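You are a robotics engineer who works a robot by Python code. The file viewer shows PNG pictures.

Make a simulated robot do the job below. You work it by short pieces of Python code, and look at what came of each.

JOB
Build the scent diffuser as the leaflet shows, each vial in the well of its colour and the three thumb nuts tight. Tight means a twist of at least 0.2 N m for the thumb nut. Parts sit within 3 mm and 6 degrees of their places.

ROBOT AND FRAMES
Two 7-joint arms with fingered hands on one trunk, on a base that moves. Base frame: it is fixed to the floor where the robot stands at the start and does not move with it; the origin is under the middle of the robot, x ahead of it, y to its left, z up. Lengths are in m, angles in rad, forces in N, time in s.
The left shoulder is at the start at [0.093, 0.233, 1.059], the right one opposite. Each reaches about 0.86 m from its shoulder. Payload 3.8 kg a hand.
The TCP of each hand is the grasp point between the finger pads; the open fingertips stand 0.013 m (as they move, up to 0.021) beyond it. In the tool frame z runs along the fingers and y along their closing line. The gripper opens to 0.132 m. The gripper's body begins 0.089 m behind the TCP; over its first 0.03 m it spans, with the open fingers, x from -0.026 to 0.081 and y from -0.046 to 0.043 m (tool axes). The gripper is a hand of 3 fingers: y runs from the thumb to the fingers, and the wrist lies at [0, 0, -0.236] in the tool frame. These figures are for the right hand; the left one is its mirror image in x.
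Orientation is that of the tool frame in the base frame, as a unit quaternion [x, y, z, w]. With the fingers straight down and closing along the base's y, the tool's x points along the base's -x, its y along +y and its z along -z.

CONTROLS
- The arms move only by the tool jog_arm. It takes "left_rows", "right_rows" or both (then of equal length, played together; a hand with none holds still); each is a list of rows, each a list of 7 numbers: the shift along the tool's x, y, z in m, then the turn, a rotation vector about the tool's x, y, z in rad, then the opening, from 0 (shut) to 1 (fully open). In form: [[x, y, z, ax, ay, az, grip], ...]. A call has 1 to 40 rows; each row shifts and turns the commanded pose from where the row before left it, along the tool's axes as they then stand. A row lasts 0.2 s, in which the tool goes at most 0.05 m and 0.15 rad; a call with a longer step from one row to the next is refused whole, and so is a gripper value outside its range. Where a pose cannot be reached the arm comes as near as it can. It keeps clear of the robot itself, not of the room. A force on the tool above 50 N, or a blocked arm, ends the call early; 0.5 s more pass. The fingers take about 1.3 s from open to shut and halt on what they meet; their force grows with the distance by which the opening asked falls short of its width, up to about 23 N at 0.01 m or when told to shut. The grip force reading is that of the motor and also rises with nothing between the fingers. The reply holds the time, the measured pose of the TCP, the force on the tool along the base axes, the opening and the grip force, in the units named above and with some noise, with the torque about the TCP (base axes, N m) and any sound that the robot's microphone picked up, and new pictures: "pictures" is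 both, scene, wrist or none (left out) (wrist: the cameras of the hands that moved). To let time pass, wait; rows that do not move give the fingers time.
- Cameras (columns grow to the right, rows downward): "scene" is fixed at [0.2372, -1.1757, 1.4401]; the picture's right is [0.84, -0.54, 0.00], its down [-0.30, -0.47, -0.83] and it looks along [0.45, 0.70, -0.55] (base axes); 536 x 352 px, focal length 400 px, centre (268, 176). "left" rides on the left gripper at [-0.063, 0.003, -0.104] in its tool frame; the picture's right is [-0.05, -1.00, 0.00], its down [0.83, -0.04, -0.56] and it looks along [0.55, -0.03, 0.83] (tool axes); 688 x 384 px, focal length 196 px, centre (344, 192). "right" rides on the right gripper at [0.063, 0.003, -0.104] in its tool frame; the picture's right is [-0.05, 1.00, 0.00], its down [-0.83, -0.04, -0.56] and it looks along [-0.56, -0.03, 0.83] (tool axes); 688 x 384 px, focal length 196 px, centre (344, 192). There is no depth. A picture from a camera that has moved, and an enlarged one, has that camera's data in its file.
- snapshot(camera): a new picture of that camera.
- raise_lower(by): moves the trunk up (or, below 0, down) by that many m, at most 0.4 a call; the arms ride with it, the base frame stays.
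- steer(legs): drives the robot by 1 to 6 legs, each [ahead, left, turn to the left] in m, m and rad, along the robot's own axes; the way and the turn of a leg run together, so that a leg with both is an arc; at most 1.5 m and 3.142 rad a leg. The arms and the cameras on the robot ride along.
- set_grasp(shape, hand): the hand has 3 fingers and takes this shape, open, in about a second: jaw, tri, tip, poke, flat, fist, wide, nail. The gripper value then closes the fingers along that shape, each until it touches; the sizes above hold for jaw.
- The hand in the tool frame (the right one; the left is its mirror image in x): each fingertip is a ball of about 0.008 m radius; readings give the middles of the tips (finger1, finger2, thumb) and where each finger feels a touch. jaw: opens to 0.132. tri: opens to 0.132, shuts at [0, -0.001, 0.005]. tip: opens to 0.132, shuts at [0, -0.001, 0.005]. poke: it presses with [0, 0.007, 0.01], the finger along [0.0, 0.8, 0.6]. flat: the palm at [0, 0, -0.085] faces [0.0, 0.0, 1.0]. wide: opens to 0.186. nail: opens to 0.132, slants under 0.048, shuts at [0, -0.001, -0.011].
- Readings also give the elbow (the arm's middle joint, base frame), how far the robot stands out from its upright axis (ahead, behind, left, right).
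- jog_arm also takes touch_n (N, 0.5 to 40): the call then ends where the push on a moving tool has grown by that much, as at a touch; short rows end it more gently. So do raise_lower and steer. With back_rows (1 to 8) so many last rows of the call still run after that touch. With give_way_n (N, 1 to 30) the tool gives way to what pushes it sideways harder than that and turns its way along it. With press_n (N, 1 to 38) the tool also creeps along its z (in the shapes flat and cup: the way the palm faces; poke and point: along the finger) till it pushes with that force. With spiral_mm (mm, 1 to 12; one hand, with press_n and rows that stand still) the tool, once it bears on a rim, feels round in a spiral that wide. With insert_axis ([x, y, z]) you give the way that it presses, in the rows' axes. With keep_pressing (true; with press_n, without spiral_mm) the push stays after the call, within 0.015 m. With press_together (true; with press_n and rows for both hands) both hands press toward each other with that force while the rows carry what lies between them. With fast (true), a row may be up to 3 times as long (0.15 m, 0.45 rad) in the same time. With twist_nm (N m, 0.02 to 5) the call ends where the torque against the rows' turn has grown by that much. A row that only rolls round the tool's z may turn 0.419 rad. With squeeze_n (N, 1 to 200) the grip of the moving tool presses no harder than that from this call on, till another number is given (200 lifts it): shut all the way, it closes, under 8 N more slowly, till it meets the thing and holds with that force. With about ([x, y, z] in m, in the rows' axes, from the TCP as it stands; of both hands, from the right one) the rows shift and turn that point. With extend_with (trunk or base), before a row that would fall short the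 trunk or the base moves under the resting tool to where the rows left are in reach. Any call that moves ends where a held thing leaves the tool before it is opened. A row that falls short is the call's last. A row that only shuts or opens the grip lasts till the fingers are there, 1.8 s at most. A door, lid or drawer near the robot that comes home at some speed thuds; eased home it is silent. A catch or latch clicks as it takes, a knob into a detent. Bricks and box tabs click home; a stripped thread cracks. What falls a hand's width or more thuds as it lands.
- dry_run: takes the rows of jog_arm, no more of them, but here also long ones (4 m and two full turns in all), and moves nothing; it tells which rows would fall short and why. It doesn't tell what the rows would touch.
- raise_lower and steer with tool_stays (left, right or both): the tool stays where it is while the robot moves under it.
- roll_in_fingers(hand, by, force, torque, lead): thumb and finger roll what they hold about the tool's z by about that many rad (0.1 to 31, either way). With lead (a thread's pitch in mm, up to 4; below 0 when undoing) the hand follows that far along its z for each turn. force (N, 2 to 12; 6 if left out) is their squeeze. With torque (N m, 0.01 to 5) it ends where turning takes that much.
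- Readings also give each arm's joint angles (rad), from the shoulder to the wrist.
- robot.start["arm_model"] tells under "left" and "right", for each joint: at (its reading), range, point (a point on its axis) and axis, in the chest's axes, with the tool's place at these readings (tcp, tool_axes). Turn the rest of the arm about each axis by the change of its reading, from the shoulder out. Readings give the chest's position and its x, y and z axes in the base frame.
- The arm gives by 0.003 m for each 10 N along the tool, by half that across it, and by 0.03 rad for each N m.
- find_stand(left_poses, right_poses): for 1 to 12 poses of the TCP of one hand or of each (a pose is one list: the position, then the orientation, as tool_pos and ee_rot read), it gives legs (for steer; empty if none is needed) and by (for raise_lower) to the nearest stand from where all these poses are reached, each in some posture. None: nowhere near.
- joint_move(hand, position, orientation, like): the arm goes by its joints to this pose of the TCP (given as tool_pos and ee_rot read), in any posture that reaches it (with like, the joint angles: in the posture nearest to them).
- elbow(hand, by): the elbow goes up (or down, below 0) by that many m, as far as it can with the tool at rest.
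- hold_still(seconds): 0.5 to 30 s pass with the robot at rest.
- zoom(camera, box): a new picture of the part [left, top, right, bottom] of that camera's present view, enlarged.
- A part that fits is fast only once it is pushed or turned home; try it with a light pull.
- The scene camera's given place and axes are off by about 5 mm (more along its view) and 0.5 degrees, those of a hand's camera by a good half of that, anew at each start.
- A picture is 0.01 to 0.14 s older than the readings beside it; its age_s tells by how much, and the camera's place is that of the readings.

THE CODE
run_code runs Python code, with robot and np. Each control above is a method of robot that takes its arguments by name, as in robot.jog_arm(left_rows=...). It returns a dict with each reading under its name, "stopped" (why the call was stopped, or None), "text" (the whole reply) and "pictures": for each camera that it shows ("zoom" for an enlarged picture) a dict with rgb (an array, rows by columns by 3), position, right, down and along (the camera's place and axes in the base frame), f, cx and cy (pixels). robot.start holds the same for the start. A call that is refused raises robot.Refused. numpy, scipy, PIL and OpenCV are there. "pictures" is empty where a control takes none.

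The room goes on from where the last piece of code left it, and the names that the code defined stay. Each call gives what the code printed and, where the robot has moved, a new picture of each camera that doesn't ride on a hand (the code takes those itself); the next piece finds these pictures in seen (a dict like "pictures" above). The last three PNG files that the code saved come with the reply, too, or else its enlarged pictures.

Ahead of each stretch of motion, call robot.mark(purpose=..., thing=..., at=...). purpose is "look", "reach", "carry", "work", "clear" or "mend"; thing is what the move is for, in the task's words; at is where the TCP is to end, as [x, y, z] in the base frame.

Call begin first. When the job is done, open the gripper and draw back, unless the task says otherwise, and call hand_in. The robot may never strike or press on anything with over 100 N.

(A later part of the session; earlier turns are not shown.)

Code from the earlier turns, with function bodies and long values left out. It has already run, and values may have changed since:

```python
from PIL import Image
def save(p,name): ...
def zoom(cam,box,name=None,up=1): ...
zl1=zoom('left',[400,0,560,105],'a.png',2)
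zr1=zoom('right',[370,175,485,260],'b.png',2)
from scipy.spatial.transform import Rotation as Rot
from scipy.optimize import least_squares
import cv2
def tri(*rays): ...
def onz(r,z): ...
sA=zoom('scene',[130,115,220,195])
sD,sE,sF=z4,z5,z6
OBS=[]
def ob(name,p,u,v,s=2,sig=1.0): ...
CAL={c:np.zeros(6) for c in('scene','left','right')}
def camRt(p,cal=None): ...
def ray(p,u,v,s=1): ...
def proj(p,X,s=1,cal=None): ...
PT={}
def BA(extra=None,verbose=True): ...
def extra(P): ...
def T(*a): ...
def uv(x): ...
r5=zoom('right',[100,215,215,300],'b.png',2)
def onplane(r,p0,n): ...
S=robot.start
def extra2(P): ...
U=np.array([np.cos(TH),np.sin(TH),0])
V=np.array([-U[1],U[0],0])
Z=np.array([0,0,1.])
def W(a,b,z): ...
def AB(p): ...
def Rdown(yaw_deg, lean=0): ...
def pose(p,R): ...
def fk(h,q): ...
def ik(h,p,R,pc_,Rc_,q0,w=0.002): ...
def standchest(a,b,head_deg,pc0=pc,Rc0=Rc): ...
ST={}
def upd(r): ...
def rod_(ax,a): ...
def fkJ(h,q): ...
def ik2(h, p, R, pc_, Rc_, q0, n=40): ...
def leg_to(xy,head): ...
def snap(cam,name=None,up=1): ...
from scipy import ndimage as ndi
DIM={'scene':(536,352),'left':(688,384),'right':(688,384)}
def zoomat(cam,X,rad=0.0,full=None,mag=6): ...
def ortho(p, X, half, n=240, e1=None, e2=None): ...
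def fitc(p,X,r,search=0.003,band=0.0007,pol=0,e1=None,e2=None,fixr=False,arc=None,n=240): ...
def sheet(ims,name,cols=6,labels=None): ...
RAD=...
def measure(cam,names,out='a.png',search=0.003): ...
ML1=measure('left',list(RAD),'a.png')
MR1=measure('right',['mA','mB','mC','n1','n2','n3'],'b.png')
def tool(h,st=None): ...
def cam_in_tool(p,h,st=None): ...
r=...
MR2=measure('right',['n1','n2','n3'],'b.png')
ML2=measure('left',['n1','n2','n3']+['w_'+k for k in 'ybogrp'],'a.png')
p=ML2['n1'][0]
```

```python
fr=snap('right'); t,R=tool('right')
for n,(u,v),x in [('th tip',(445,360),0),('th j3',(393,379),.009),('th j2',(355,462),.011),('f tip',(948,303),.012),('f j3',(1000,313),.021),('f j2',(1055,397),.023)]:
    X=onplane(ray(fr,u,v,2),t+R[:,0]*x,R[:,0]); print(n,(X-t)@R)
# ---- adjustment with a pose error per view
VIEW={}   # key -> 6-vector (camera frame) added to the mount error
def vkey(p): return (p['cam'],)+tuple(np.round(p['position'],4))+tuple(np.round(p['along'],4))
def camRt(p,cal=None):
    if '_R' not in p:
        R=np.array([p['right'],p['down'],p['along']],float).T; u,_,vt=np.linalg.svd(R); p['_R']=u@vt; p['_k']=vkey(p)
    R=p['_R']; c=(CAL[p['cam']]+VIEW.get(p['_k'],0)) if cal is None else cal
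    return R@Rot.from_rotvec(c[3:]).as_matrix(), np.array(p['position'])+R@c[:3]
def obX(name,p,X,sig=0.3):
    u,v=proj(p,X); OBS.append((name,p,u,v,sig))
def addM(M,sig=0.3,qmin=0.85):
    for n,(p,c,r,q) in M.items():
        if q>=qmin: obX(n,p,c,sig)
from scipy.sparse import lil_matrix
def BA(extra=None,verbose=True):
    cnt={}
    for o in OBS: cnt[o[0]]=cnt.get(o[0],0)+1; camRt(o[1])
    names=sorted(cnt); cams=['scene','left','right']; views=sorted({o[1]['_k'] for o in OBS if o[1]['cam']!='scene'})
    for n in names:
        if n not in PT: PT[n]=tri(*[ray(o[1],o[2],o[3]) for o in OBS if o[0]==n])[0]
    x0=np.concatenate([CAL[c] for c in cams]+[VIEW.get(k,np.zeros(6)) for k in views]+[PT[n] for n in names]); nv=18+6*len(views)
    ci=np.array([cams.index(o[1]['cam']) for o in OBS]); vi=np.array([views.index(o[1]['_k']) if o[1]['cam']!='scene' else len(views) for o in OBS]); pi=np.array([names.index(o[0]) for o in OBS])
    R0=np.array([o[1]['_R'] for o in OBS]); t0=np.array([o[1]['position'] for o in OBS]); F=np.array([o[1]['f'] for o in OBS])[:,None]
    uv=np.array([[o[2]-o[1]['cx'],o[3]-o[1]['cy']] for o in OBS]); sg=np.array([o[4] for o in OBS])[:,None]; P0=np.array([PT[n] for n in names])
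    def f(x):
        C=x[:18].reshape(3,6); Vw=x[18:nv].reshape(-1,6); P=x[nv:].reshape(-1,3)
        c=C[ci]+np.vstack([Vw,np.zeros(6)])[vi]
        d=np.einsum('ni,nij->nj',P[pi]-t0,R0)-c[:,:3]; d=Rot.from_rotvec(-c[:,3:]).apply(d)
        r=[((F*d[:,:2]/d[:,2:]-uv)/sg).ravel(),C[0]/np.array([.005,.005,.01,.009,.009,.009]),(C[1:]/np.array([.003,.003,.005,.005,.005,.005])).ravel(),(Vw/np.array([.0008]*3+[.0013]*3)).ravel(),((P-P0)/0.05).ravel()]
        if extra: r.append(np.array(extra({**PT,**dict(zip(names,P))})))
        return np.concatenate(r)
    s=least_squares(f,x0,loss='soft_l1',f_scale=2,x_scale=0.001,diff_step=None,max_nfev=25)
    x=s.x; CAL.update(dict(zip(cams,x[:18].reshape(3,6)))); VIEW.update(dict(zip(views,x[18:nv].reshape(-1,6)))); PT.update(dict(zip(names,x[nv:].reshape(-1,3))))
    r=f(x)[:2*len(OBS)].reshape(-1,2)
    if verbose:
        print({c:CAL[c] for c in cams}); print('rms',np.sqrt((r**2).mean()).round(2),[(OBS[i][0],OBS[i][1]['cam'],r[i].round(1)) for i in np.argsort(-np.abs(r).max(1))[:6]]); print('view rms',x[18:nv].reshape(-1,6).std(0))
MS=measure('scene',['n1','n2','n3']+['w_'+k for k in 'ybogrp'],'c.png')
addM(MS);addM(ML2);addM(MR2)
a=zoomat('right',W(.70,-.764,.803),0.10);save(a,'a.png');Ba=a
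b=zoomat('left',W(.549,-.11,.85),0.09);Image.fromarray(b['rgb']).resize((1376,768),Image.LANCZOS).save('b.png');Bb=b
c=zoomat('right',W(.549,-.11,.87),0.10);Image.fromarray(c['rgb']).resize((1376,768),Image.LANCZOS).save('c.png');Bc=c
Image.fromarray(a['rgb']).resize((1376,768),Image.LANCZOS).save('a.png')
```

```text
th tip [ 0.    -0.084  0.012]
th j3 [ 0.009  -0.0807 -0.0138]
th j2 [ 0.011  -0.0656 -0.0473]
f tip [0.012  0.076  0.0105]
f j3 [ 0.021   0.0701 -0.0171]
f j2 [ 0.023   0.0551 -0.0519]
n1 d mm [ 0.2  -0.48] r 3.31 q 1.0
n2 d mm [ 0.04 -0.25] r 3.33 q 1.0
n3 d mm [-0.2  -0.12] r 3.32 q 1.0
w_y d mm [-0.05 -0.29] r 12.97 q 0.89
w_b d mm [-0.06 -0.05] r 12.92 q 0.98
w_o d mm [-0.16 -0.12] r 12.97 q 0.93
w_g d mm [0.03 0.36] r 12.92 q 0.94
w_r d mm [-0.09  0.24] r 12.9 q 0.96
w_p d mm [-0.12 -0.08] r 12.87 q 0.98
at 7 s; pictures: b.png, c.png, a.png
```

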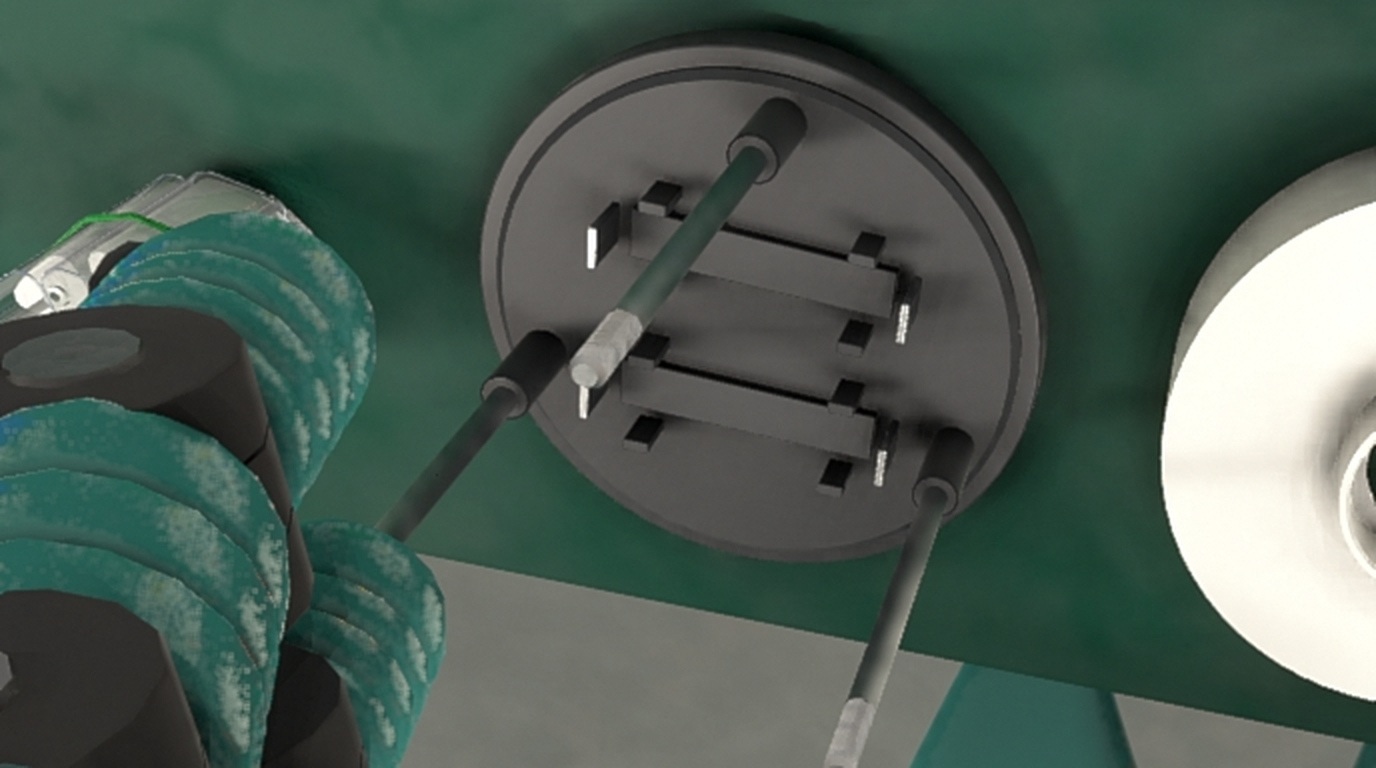

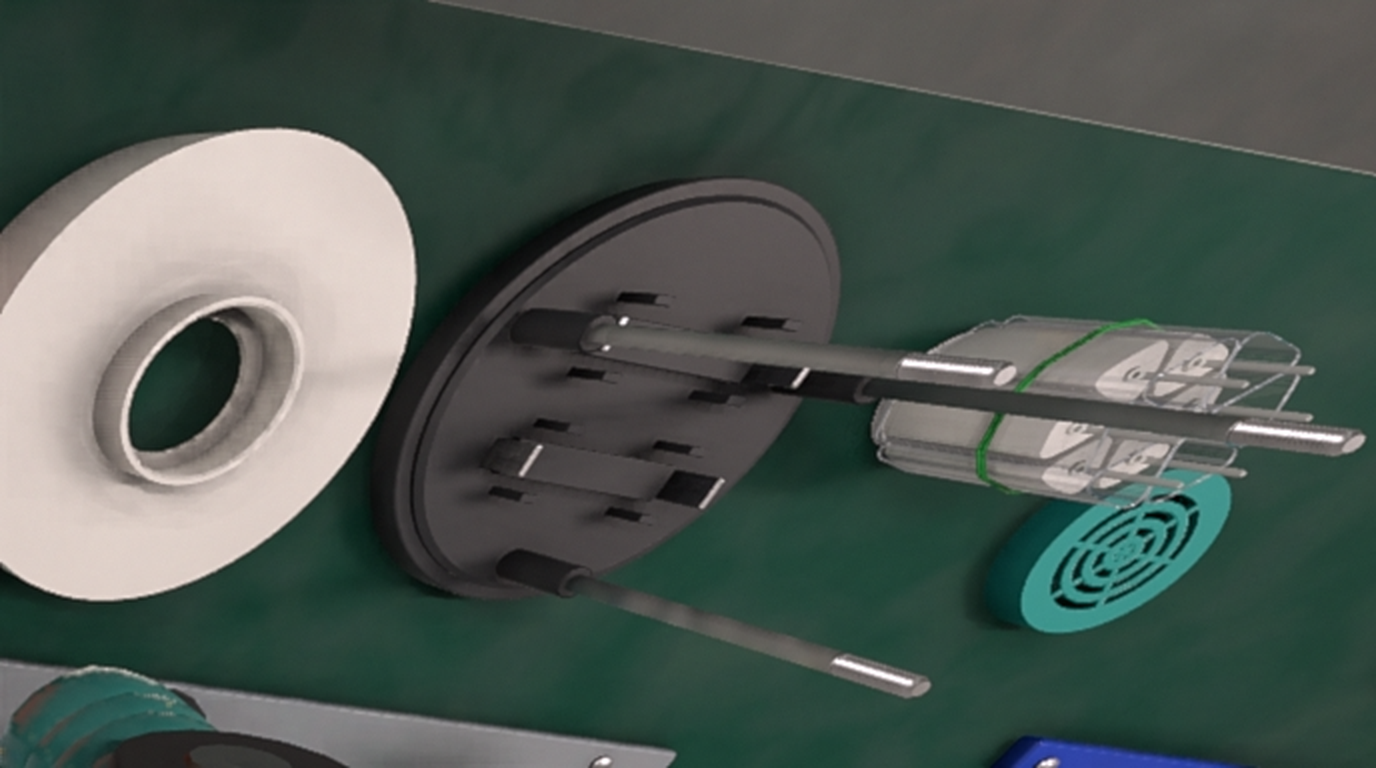

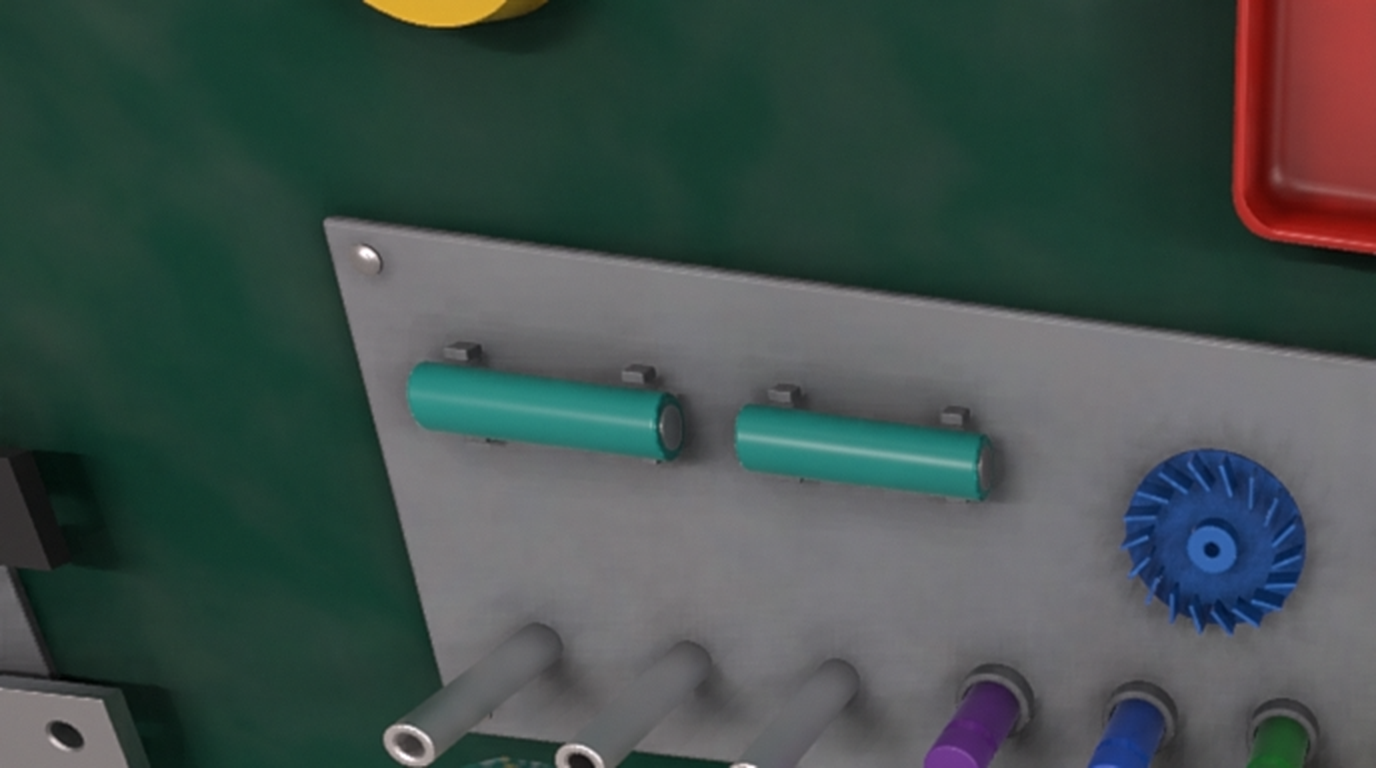

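```python
for a in [('rodC',Bb,585,372),('colC',Bb,753,159),('colA',Bb,505,398),('colB',Bb,935,495),('h2p',Bb,592,248),('h2m',Bb,903,324),('h1m',Bb,881,467),
 ('rodB',Bc,1005,373),('rodA',Bc,1353,441),('rodC',Bc,918,687),('colB',Bc,599,334),('colC',Bc,573,581),('colA',Bc,864,387),('h2m',Bc,531,460),('h2p',Bc,711,492),
 ('h1m',zr1,520,328),('h1m',zl1,891,465),('h1p',zr1,805,345),('h1p',zl1,497,380),('h1p',sA,460,411),('h2m',zr1,478,448),('h2m',zl1,1053,165),('h2m',sA,622,481),('h2p',zr1,751,463),('h2p',zl1,630,52),('h2p',sA,568,385),
 ('sp3',Ba,409,745),('sp2',Ba,580,762),('imp',Ba,1211,549),('imp',sD,527,536),('screw3',Ba,368,258),('screw3',r5,338,189),
 ('b1m',sE,343,408),('b2m',sE,531,654),('b1p',Ba,986,467),('b2p',Ba,671,427)]: ob(*a,sig=0.7)
PT['b1m']=W(.70,-.755,.80);PT['b1p']=W(.70,-.69,.80);PT['b2m']=W(.70,-.84,.80);PT['b2p']=W(.70,-.775,.80)
def extra3(P):
    r=extra2(P)
    for k in'12': r+=list((P['b'+k+'p']-P['b'+k+'m']-0.065*V)/0.0004)
    z=np.array([P[n][2] for n in('screw1','screw3')]); r+=list((z-z.mean())/0.0003)
    z=np.array([P[n][2] for n in('h1m','h1p','h2m','h2p')]); r+=list((z-z.mean())/0.0002)
    return r
BA(extra3)
for n in sorted(PT): print(n,AB(PT[n]))
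def basefit():
    ang=np.radians([110,250,0]); M=0.052*np.stack([np.cos(ang),np.sin(ang)],1)
    Q=np.array([AB((PT['rod'+k]+PT['col'+k])/2)[:2] for k in'ABC'])
    s=least_squares(lambda x:((M@np.array([[np.cos(x[2]),np.sin(x[2])],[-np.sin(x[2]),np.cos(x[2])]])+x[:2])-Q).ravel(),[.55,-.11,0]); return s.x,s.fun
x,e=basefit();print(x[:2],np.degrees(x[2]),e)
print('floor',AB(tri(ray(zl1,593,200,2),ray(Bb,851,331,2))[0]))
```

```text
{'scene': array([-0.0046,  0.0001, -0.0034,  0.0042, -0.0076,  0.0073]), 'left': array([-0.0009,  0.0007, -0.0032,  0.0002, -0.001 , -0.0013]), 'right': array([-0.0014,  0.0007,  0.0068,  0.0036, -0.001 ,  0.0013])}
rms 0.5 [('colA', 'right', array([ 4.2, -0.9])), ('h1p', 'right', array([ 0.5, -2.2])), ('colB', 'right', array([-1.7, -0.9])), ('colB', 'right', array([1.6, 1.4])), ('h1p', 'scene', array([-1.5, -0.3])), ('colA', 'left', array([ 0.5, -1.5]))]
view rms [0.0002 0.0006 0.0002 0.0002 0.0002 0.0004]
b1m [ 0.7017 -0.7504  0.7976]
b1p [ 0.7014 -0.6854  0.7976]
b2m [ 0.7009 -0.8355  0.797 ]
b2p [ 0.701  -0.7705  0.797 ]
colA [ 0.5335 -0.0605  0.8256]
colB [ 0.5309 -0.158   0.8256]
colC [ 0.6018 -0.1109  0.8255]
h1m [ 0.5301 -0.1436  0.8169]
h1p [ 0.5307 -0.0748  0.8169]
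h2m [ 0.5681 -0.1446  0.8169]
h2p [ 0.5697 -0.0759  0.8169]
imp [ 0.7168 -0.6227  0.7983]
mA [ 0.7198 -0.3088  0.8039]
mB [ 0.7192 -0.4065  0.8039]
mC [ 0.7892 -0.3581  0.8038]
n1 [ 0.7106 -0.4571  0.802 ]
n2 [ 0.7309 -0.4982  0.802 ]
n3 [ 0.7089 -0.5509  0.802 ]
neck [ 0.5621 -0.2745  0.8338]
pA [ 0.7213 -0.0292  0.802 ]
pB [ 0.7208 -0.1269  0.802 ]
pC [ 0.7908 -0.0784  0.802 ]
pad [ 0.8898 -0.1144  0.7926]
rA [ 0.7203 -0.1691  0.8129]
rB [ 0.7198 -0.2668  0.813 ]
rC [ 0.7899 -0.2183  0.8129]
rodA [ 0.5333 -0.0604  0.9321]
rodB [ 0.5308 -0.158   0.932 ]
rodC [ 0.602  -0.111   0.9319]
s3 [0.5198 0.2952 0.7939]
s4 [0.5897 0.2949 0.7939]
screw1 [ 0.6728 -0.0082  0.7892]
screw2 [ 0.8044 -0.0093  0.7892]
screw3 [ 0.6683 -0.8466  0.7892]
shaft [ 0.7379 -0.3577  0.8227]
sp2 [ 0.7749 -0.78    0.8575]
sp3 [ 0.7752 -0.8242  0.8576]
v_o [ 0.7771 -0.512   0.8372]
v_r [ 0.7772 -0.4679  0.8371]
v_y [ 0.7772 -0.5552  0.8371]
w_b [ 0.7028 -0.1972  0.813 ]
w_g [ 0.7381 -0.2589  0.813 ]
w_o [ 0.7027 -0.2382  0.813 ]
w_p [ 0.7739 -0.1976  0.813 ]
w_r [ 0.7737 -0.2386  0.813 ]
w_y [ 0.7385 -0.1769  0.813 ]
[ 0.5499 -0.1097] -1.473810184334622 [-0.      0.0001  0.     -0.     -0.     -0.    ]
floor [ 0.5524 -0.1144  0.7684]
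at 7 s; pictures: none, as the robot has not moved
```

```python
R0T=np.array([-U,V,-Z]).T
def Rof(w): return Rot.from_euler('z',w[3],degrees=True).as_matrix()@R0T@Rot.from_euler('XY',[w[4],w[5]],degrees=True).as_matrix()
YAW={'left':10.,'right':10.}; GRIP={'left':1.,'right':1.}
def wof(p,R,yaw0):
    e=Rot.from_matrix(R0T.T@R).as_euler('ZXY',degrees=True); y=-e[0]; y+=360*np.round((yaw0-y)/360)
    return np.array([*AB(p),y,e[1],e[2]])
def now(h):
    p,R=tool(h); return wof(p,R,YAW[h])
def dense(ws,blend=0.04):
    ws=[np.array(w,float) for w in ws]; out=[ws[0]]
    for i in range(1,len(ws)-1):
        a,b,c=ws[i-1],ws[i],ws[i+1]
        la=np.linalg.norm((b-a)[:3])+1e-9; lc=np.linalg.norm((c-b)[:3])+1e-9
        bl=blend[i-1] if hasattr(blend,'__len__') else blend
        p0=b+(a-b)*min(0.5 if i>1 else 0.9,bl/la); p2=b+(c-b)*min(0.5 if i<len(ws)-2 else 0.9,bl/lc)
        out+=[(1-t)**2*p0+2*t*(1-t)*b+t*t*p2 for t in np.linspace(0,1,15)]
    out.append(ws[-1]); return np.array(out)
def timed(D,v,w,n=None,ramp=(2,3)):
    d=np.diff(D,axis=0); c=np.maximum.reduce([np.linalg.norm(d[:,:3],axis=1)/v,np.radians(np.linalg.norm(d[:,3:6],axis=1))/w,np.abs(d[:,6])/0.2])+1e-9
    s=np.r_[0,np.cumsum(c)]
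    def prof(n):
        i=np.arange(n); return np.minimum(1,np.minimum((i+1)/(ramp[0]+1),(n-i)/(ramp[1]+1)))
    if n is None:
        n=1
        while prof(n).sum()<s[-1]: n+=1
    pr=prof(n); t=np.r_[0,np.cumsum(pr)]/pr.sum()*s[-1]
    return np.stack([np.interp(t,s,D[:,k]) for k in range(7)],1)
def torows(Wp):
    rows=[]
    for a,b in zip(Wp[:-1],Wp[1:]):
        Ra,Rb=Rof(a),Rof(b); rows.append([*map(float,Ra.T@(W(*b[:3])-W(*a[:3]))),*map(float,Rot.from_matrix(Ra.T@Rb).as_rotvec()),float(np.clip(b[6],0,1))])
    return rows
def plan(h,wps,v=0.045,w=0.14,blend=0.04,start=None,n=None,ramp=(2,3)):
    s=np.r_[(now(h) if start is None else start)[:6],GRIP[h]]; ws=[s]
    for x in wps:
        x=list(x); 
        if len(x)==6: x=x+[ws[-1][6]]
        ws.append(np.array(x,float))
    return timed(dense(ws,blend),v,w,n,ramp)
def brief(r,hs):
    for h in hs:
        print(h,'at',now(h).round(4),'F',AB(np.array(r[h+'_force'])).round(1),'T',r[h+'_wrist_torque'],'gap',r[h+'_finger_gap'],'gf',r[h+'_finger_force'],'q',r[h+'_joint angles'])
    known=('clock','left_','right_','trunk','robot x','stands','chest')
    print('t',r['clock'],'stopped:',r['stopped'],[l for l in r['text'].split('\n') if not l.startswith(known) or 'touch' in l or 'mean' in l])
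def run(plans,dry=False,**kw):
    args={h+'_rows':torows(P) for h,P in plans.items()}
    if dry:
        r=robot.dry_run(**args); print({k:len(v) for k,v in args.items()},r['text']); return r
    r=upd(robot.jog_arm(**args,**kw))
    for h,P in plans.items():
        YAW[h]=P[-1][3] if not r['stopped'] else now(h)[3]; GRIP[h]=P[-1][6]
    brief(r,plans); return r
def mark(purpose,thing,w): robot.mark(purpose=purpose,thing=thing,at=[float(x) for x in W(*w[:3])])
def both(pl,pr,**k):
    a=plan('left',pl,**k);b=plan('right',pr,**k); n=max(len(a),len(b))-1
    return {'left':plan('left',pl,n=n,**k),'right':plan('right',pr,n=n,**k)}
print(now('left'),now('right'))
P=both([(0.60,0.12,1.02,80,0,0,1)],[(0.69,-0.72,0.95,85,0,0,0.5),(0.7015,-0.720,0.865,89.7,0,0,0.32)])
run(P,dry=True)
```

```text
[ 0.6874 -0.2087  1.0918 10.5858  0.0046 -0.1145] [ 0.6064 -0.5459  1.1396 10.4713  0.      0.    ]
{'left_rows': 14, 'right_rows': 14} every row is in reach
left fingertips at the last pose, as now bent (base frame): [[0.541, 0.088, 1.013], [0.534, 0.065, 1.013], [0.68, 0.035, 1.014]]
right fingertips at the last pose, as now bent (base frame): [[0.546, -0.793, 0.861], [0.549, -0.769, 0.861], [0.696, -0.798, 0.862]]
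at 7 s; pictures: scene
```

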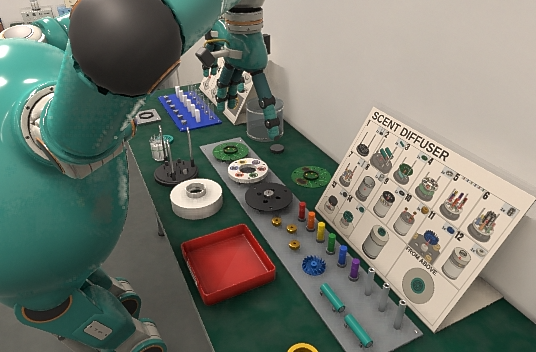

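```python
mark('reach','battery',(0.7015,-0.720,0.804))
r=run(P)
snap('right','a.png',2);snap('left','b.png',2);
```

```text
left at [ 0.5991  0.1198  1.0184 80.0607 -0.069   0.0915] F [1.1 0.5 0.3] T [-0.01, 0.0, 0.01] gap 0.1322 gf 0.1 q [1.714, 1.637, -1.237, 2.012, -1.29, 1.578, 0.426]
right at [ 0.7009 -0.7209  0.8668 89.6765 -0.1708 -0.1529] F [-0.3  1.2  0.5] T [0.03, -0.03, -0.03] gap 0.0409 gf 0.1 q [0.094, 1.564, 0.066, 1.824, -1.613, 1.459, 0.469]
t 10.6 stopped: None ["left joints allow a turn about the tool's z of: [3.316, -2.618]", "right joints allow a turn about the tool's z of: [2.443, -3.316]"]
at 11 s; pictures: scene, a.png, b.png
```

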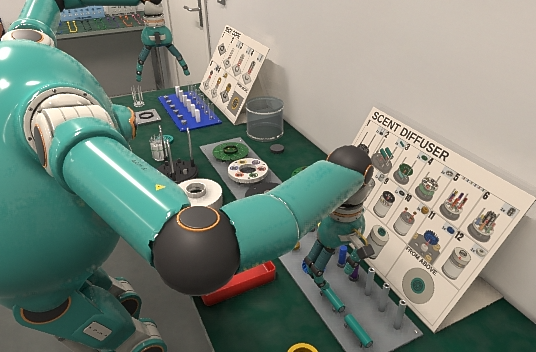

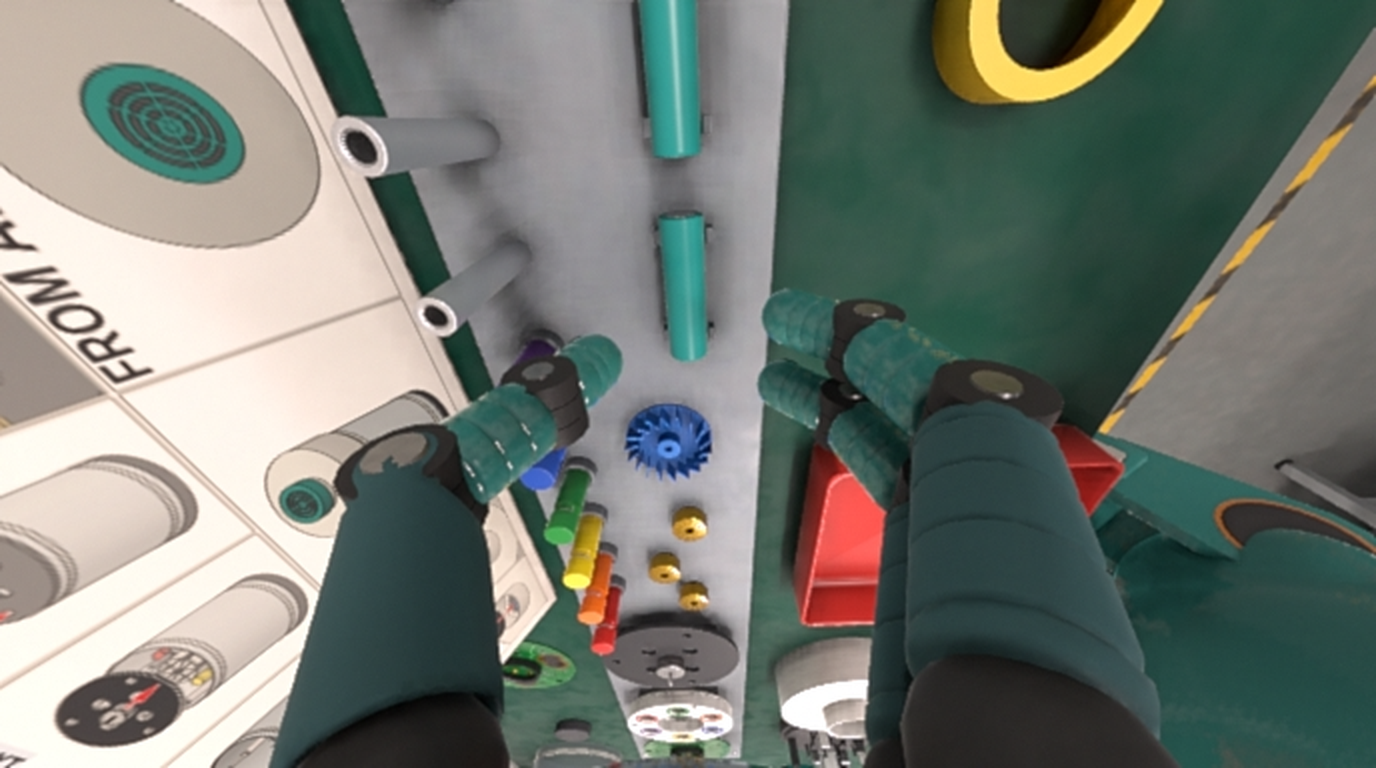

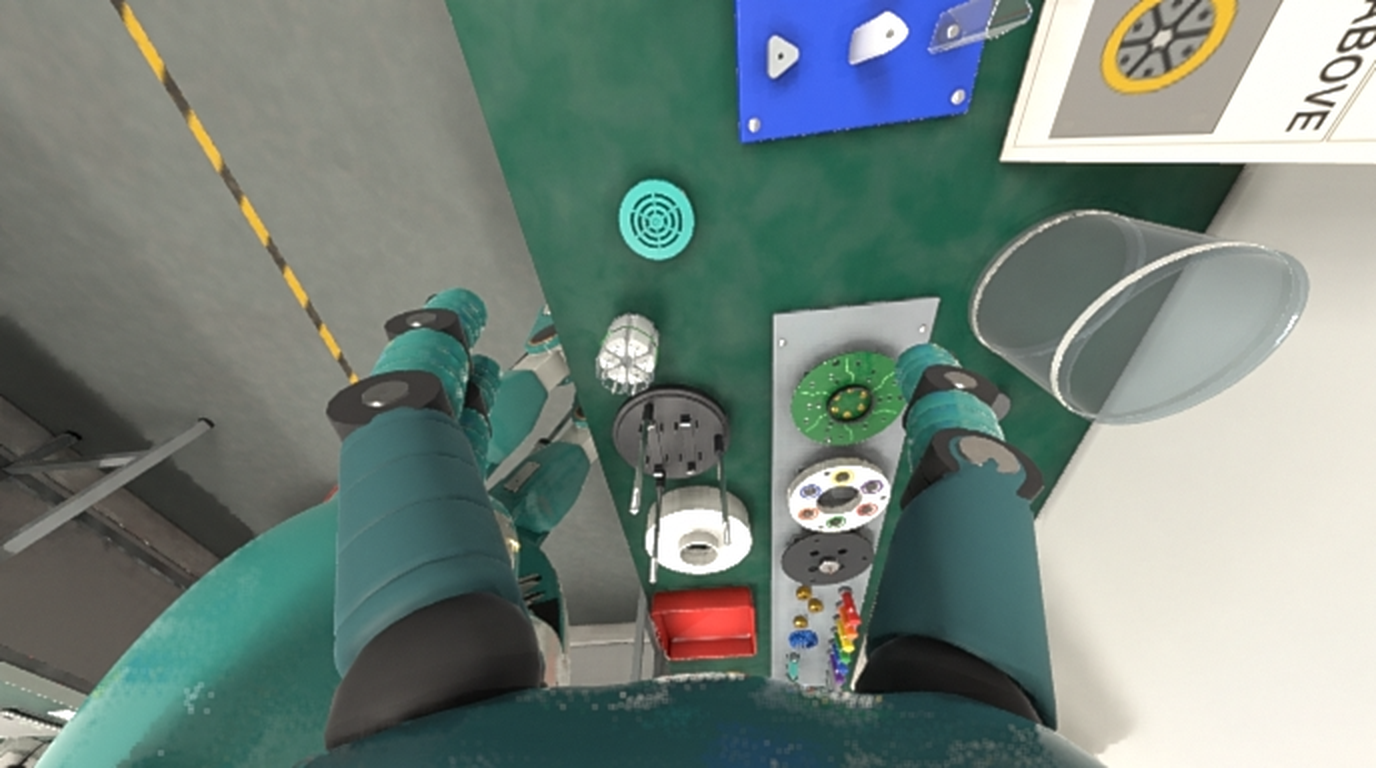

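```python
PT['sp1']=PT['sp2']+0.044*V
RAD.update({'sp1':(0.0036,1),'sp2':(0.0036,1),'sp3':(0.0036,1),'imp':(0.0018,1)})
MR3=measure('right',['sp1','sp2','imp','n1','n2','n3','w_g','w_r','w_o'],'a.png')
ML3=measure('left',['n1','n2','n3']+['w_'+k for k in 'ybogrp'],'b.png')
NOM={'right':(np.array([0.0632,0.003,-0.1048]),np.array([-0.4533,0.-0.4775,1.5715])),'left':(np.array([-0.0632,0.003,-0.1048]),np.array([-0.4533,0.4775,-1.5715]))}
def intool(p):
    # the same picture with its camera placed in the tool frame (nominal mount)
    t,rv=NOM[p['cam']]; R=Rot.from_rotvec(rv).as_matrix()
    return dict(rgb=p['rgb'],f=p['f'],cx=p['cx'],cy=p['cy'],cam=p['cam'],position=t,right=R[:,0],down=R[:,1],along=R[:,2])
def zoomtool(h,Xt,rad,full=None):
    full=full or snap(h); ft=intool(full); R,t=camRt(ft); Rw,tw=camRt(full)
    Xw=tw+Rw@(R.T@(np.asarray(Xt)-t)); return intool(zoomat(h,Xw,rad,full))
TIPOBS=[]
def tips(h,out):
    ims=[];res=[]
    for X in np.array(ST[h+'_fingertips']):
        p=zoomtool(h,X,0.02); R,t=camRt(p); d=(X-t)/np.linalg.norm(X-t)
        e1=np.array([0,-np.sign(X[1])*0.5,1.]); e1-=d*(e1@d); e1/=np.linalg.norm(e1); e2=np.cross(d,e1)
        c,r,q,vis=fitc(p,X,0.008,search=0.003,band=0.001,e1=e1,e2=e2,arc=(-75,75)); ims.append(vis); res.append((p,X,proj(p,c),r,q)); print(h,X,((c-X)*1000).round(2),round(r*1000,2),round(q,2))
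    return res,ims
tr,i1=tips('right','c.png');tl,i2=tips('left','c.png');sheet(i1+i2,'c.png')
print(cam_in_tool(MR3['n1'][0],'right'),cam_in_tool(ML3['n1'][0],'left'))
```

```text
sp1 d mm [2.01 2.13] r 3.46 q 0.79
sp2 d mm [1.74 2.5 ] r 3.45 q 0.89
imp d mm [2.3  1.98] r 2.3 q 1.0
n1 d mm [2.25 1.22] r 3.22 q 0.99
n2 d mm [2.08 1.45] r 3.28 q 1.0
n3 d mm [2.05 1.79] r 3.27 q 1.0
w_g d mm [ 2.49 -0.37] r 12.89 q 0.91
w_r d mm [ 2.32 -0.6 ] r 12.88 q 0.96
w_o d mm [ 2.71 -0.49] r 12.91 q 0.9
n1 d mm [1.45 3.6 ] r 3.21 q 0.96
n2 d mm [1.27 3.97] r 3.19 q 0.98
n3 d mm [1.36 4.29] r 3.17 q 0.84
w_y d mm [1.66 2.09] r 12.95 q 0.93
w_b d mm [1.78 2.02] r 12.86 q 1.0
w_o d mm [1.7  2.21] r 12.88 q 1.0
w_g d mm [1.63 2.36] r 12.85 q 1.0
w_r d mm [1.52 2.37] r 12.84 q 1.0
w_p d mm [1.56 2.08] r 12.85 q 1.0
right [0.0119 0.0293 0.0047] [-0.51 -1.75  0.24] 7.64 0.87
right [-0.012   0.0285  0.0045] [ 0.05 -1.12  0.33] 7.72 0.96
right [-0.0007 -0.0268  0.0044] [ 0.53 -3.48 -0.64] 8.45 0.9
left [-0.0123  0.0737  0.0049] [ 0.73 -1.88  0.82] 7.0 0.84
left [0.0123 0.0742 0.0044] [-0.63 -1.88  1.6 ] 6.93 0.79
left [-0.0003 -0.075   0.0036] [-0.61 -2.17 -1.19] 8.39 0.71
(array([ 0.0607,  0.0043, -0.1057]), array([-0.4495, -0.4782,  1.5718])) (array([-0.0607,  0.0022, -0.1052]), array([-0.453 ,  0.4755, -1.5716]))
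at 11 s; pictures: a.png, b.png, c.png
```

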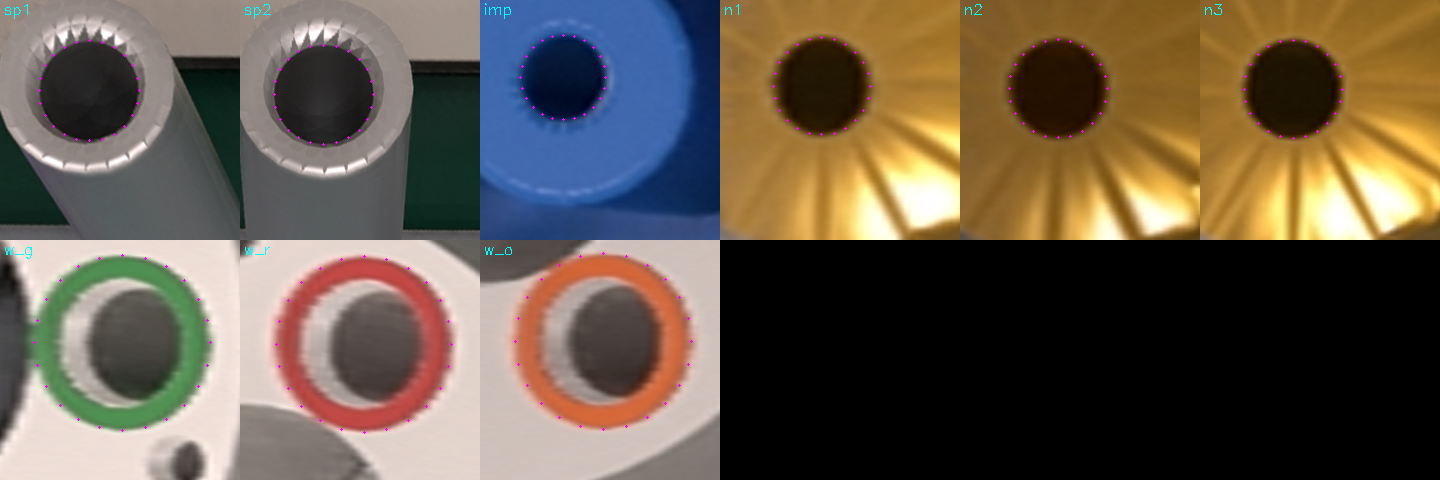

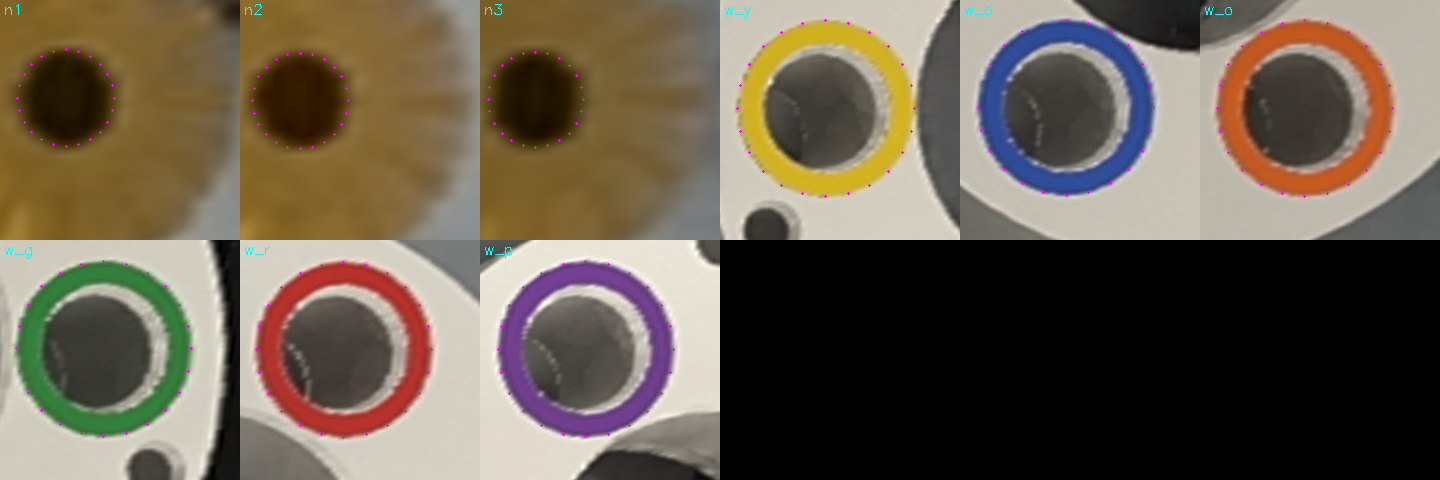

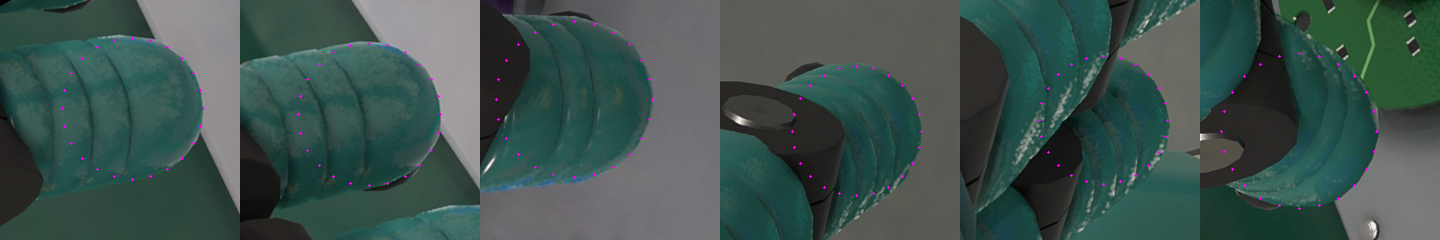

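```python
addM(MR3,0.4,0.75);addM(ML3,0.3,0.8)
Lw=zoomat('left',W(.549,-.11,.87),0.10);Image.fromarray(Lw['rgb']).resize((1376,768),Image.LANCZOS).save('b.png')
Rb=zoomat('right',W(.7015,-.718,.797),0.045);Image.fromarray(Rb['rgb']).resize((1376,768),Image.LANCZOS).save('a.png')
_ex3=extra3
def extra3(P):
    r=_ex3(P); r+=list((P['sp1']-2*P['sp2']+P['sp3'])/0.0004); return r
BA(extra3)
def toolfromcam(p):
    # true tool pose from the adjusted camera pose
    h=p['cam']; Rw,tw=camRt(p); Rt,tt=camRt(intool(p)); R=Rw@Rt.T; return tw-R@tt,R
print(wof(*toolfromcam(Rb),90),now('right'))
for n in('b1m','b1p','n1','sp1','sp2','imp','w_g','rodA','rodB','rodC'):print(n,AB(PT[n]))
```

```text
{'scene': array([-0.0064, -0.0008, -0.0013,  0.0045, -0.0069,  0.0074]), 'left': array([-0.0029,  0.    , -0.0035, -0.001 , -0.0011, -0.0009]), 'right': array([ 0.0006,  0.0006,  0.0067,  0.003 , -0.0003,  0.0013])}
rms 0.48 [('colA', 'right', array([ 4.2, -0.9])), ('h1p', 'right', array([ 0.5, -2.1])), ('h1p', 'scene', array([-1.7, -0.2])), ('colB', 'right', array([1.7, 1.5])), ('colB', 'right', array([-1.7, -0.9])), ('sp2', 'right', array([0.2, 1.6]))]
view rms [0.0002 0.0004 0.0003 0.0004 0.0004 0.0005]
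[ 0.6998 -0.7188  0.8679 89.6838 -0.0136 -0.0669] [ 0.7009 -0.7209  0.8668 89.6765 -0.1708 -0.1529]
b1m [ 0.7013 -0.7479  0.7977]
b1p [ 0.7011 -0.6828  0.7976]
n1 [ 0.7104 -0.4548  0.8021]
sp1 [ 0.775  -0.7337  0.8574]
sp2 [ 0.7747 -0.7775  0.8575]
imp [ 0.7168 -0.6201  0.7982]
w_g [ 0.7379 -0.2568  0.8132]
rodA [ 0.5334 -0.0583  0.9322]
rodB [ 0.5308 -0.1559  0.9321]
rodC [ 0.602  -0.1089  0.9319]
at 11 s; pictures: b.png, a.png
```

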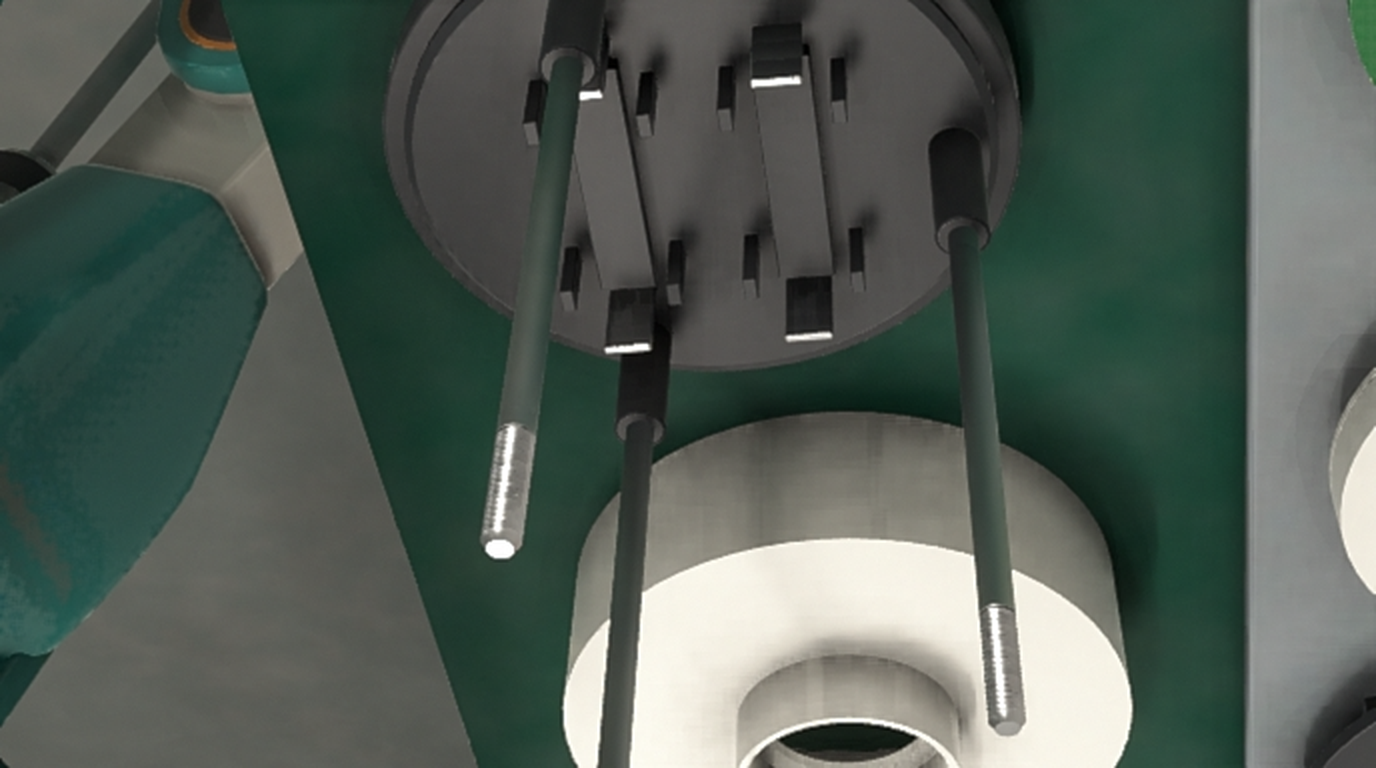

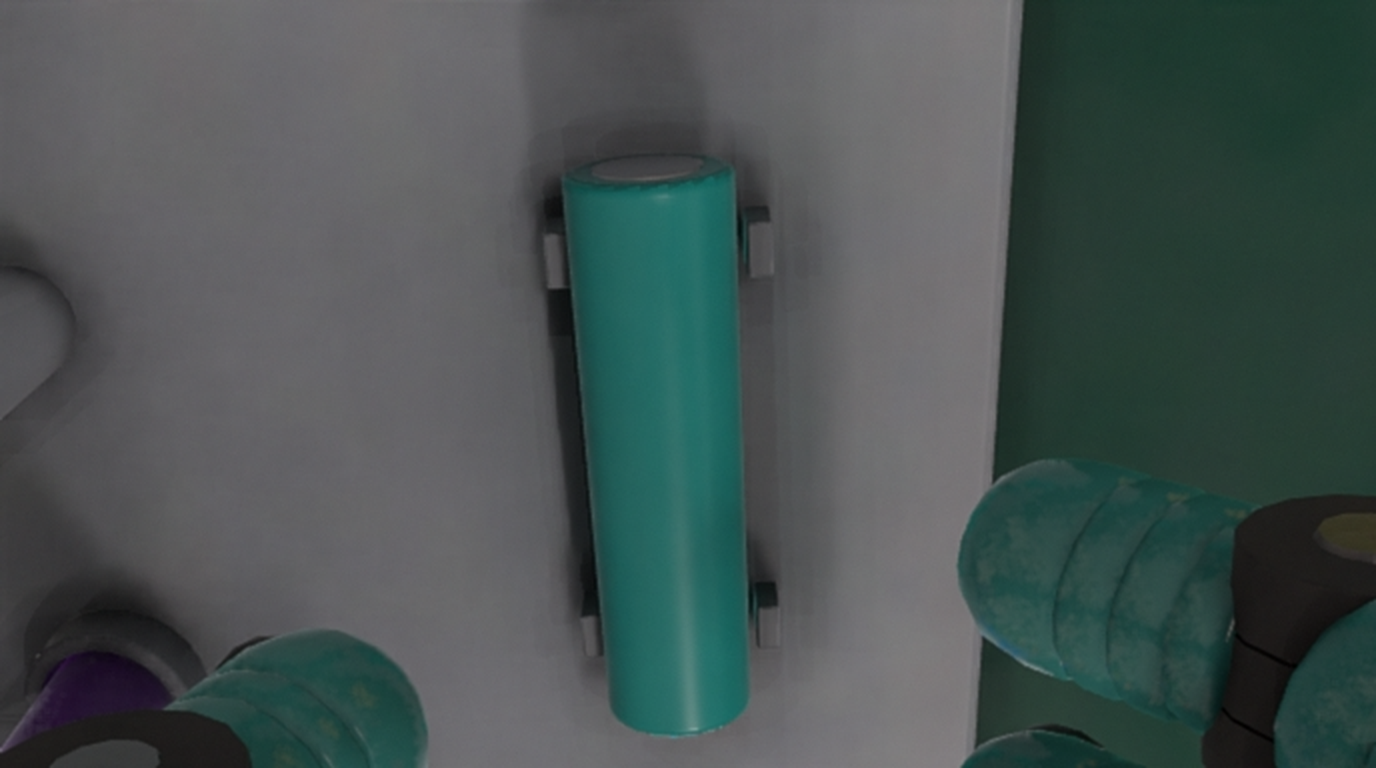

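```python
def circ(c,r,n=Z,k=48):
    n=np.asarray(n,float);n=n/np.linalg.norm(n); e1=np.cross(n,[1,0,0] if abs(n[0])<.9 else [0,1,0]);e1/=np.linalg.norm(e1);e2=np.cross(n,e1)
    t=np.linspace(0,2*np.pi,k,endpoint=False)[:,None]; return np.asarray(c)+r*(np.cos(t)*e1+np.sin(t)*e2)
def overlay(p,sets,name,s=2,gain=1.0):
    im=np.clip(cv2.resize(np.asarray(p['rgb']).astype('uint8'),None,fx=s,fy=s,interpolation=cv2.INTER_CUBIC)*float(gain),0,255).astype('uint8')
    cols=[(255,0,255),(255,255,0),(0,255,255),(255,0,0)]
    for i,X in enumerate(sets):
        for u,v in np.atleast_2d(proj(p,X,s)):
            if abs(u)<1e4 and abs(v)<1e4: cv2.circle(im,(int(round(u)),int(round(v))),1,cols[i%4],-1)
    Image.fromarray(im).save(name)
def show(p,name,s=2,gain=1.0): overlay(p,[],name,s,gain)
ob('b1m',Rb,648,167,sig=0.7)
for a in [('rodA',Lw,500,549),('rodC',Lw,1008,728),('colA',Lw,567,68),('colB',Lw,639,428),('colC',Lw,963,234),('h2p',Lw,776,80),('h2m',Lw,809,337),('h1m',Lw,628,348)]: ob(*a,sig=0.6)
OBS[:]=[o for o in OBS if not(o[0]=='colA' and o[1] is Bc)]
BA(extra3)
print(AB(PT['b1m']),AB(PT['b1p']))
overlay(Rb,[circ(PT['b1m'],.009,V),circ(PT['b1p'],.009,V)],'a.png',gain=1.4)
print('collar foot C',AB(onplane(ray(Lw,953,128,2),PT['colC']+0.0052*V,V)))
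x,e=basefit();print(x[:2],np.degrees(x[2]),e)
cur=wof(*toolfromcam(Rb),90);print(cur)
```

```text
{'scene': array([-0.0064, -0.0008, -0.0018,  0.0045, -0.007 ,  0.0073]), 'left': array([-0.003 ,  0.    , -0.0035, -0.0013, -0.0009, -0.0009]), 'right': array([ 0.0007,  0.0004,  0.0063,  0.0029, -0.0009,  0.0012])}
rms 0.42 [('h1p', 'right', array([ 0.4, -2.2])), ('h1p', 'scene', array([-1.7, -0.1])), ('sp2', 'right', array([0.2, 1.7])), ('colB', 'right', array([1.7, 1.5])), ('rodC', 'left', array([0.4, 1.6])), ('b1m', 'scene', array([-1.4, -0.1]))]
view rms [0.0002 0.0004 0.0003 0.0004 0.0005 0.0006]
[ 0.7008 -0.7482  0.7982] [ 0.7007 -0.6831  0.7982]
collar foot C [ 0.6018 -0.1037  0.8005]
[ 0.5498 -0.1076] -1.48472412679786 [ 0.      0.0001  0.0001 -0.0001 -0.0001 -0.    ]
[ 0.6998 -0.7189  0.8679 89.6976 -0.018  -0.0476]
at 11 s; pictures: a.png
```

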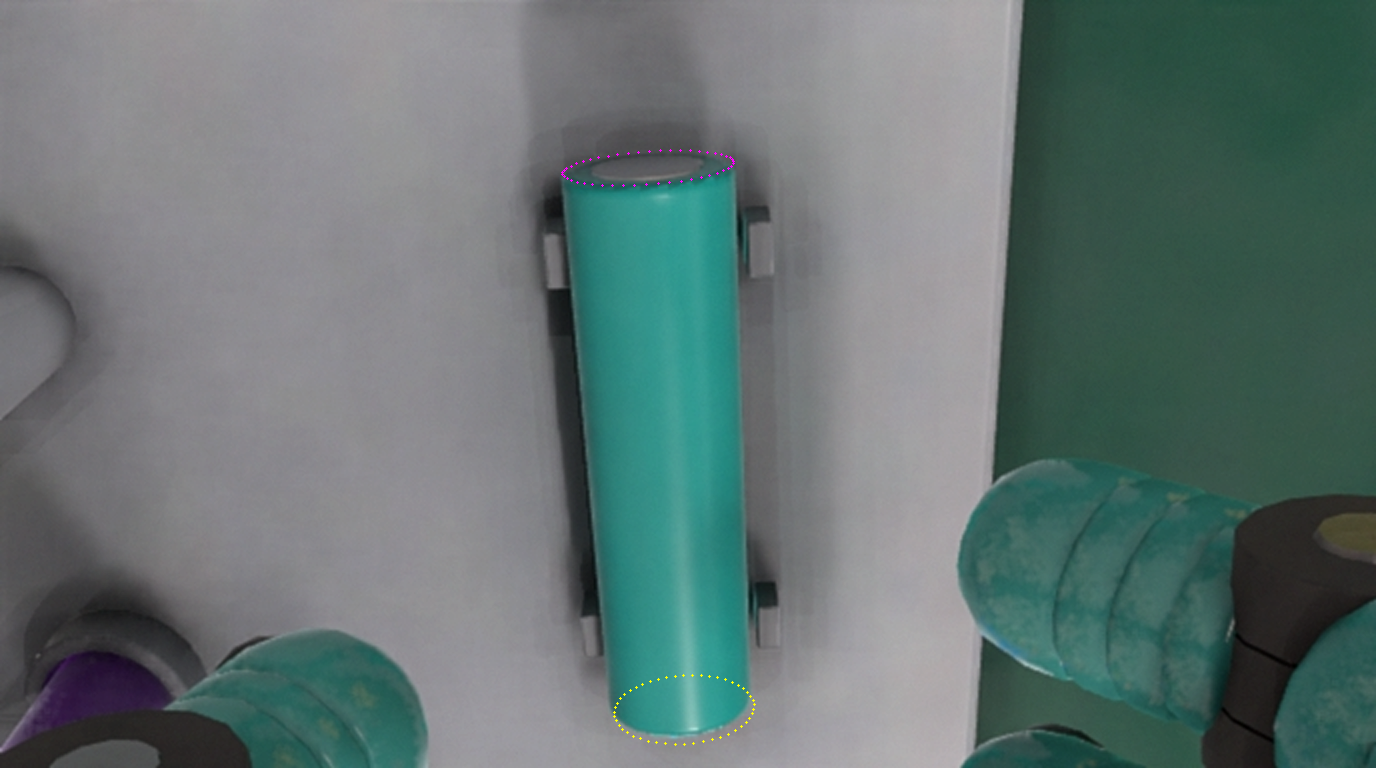

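```python
fr=snap('right'); ft=intool(fr)
for n,(u,v),x in [('th j3',(537,371),.0095),('th j2',(393,453),.011),('f j3',(870,310),.0205),('f j2',(995,382),.022)]:
    print(n,onplane(ray(ft,u,v,2),np.array([x,0,0]),np.array([1.,0,0])))
# tool x points to -V here: hand 2 mm toward tool +x of the battery's middle
tgt=(0.7011+0.0005,-0.7158-0.002,0.8045,89.6,0,0,0.27)
mark('reach','battery',tgt)
r=run({'right':plan('right',[(tgt[0],tgt[1],0.83,89.6,0,0,0.27),tgt],start=cur,v=0.025,blend=0.01)})
p=snap('right','a.png',2)
```

```text
th j3 [ 0.0095 -0.0374 -0.0156]
th j2 [ 0.011  -0.0545 -0.0458]
f j3 [ 0.0205  0.0442 -0.0132]
f j2 [ 0.022  0.051 -0.047]
right at [ 0.7032 -0.7186  0.8018 89.6763 -0.0089 -0.1618] F [-0.3  0.3  0.3] T [-0.04, -0.02, 0.0] gap 0.0363 gf 0.1 q [0.171, 1.44, -0.093, 1.772, -1.749, 1.401, 0.454]
t 12.2 stopped: None ["right joints allow a turn about the tool's z of: [2.793, -3.491]"]
at 12 s; pictures: scene, a.png
```

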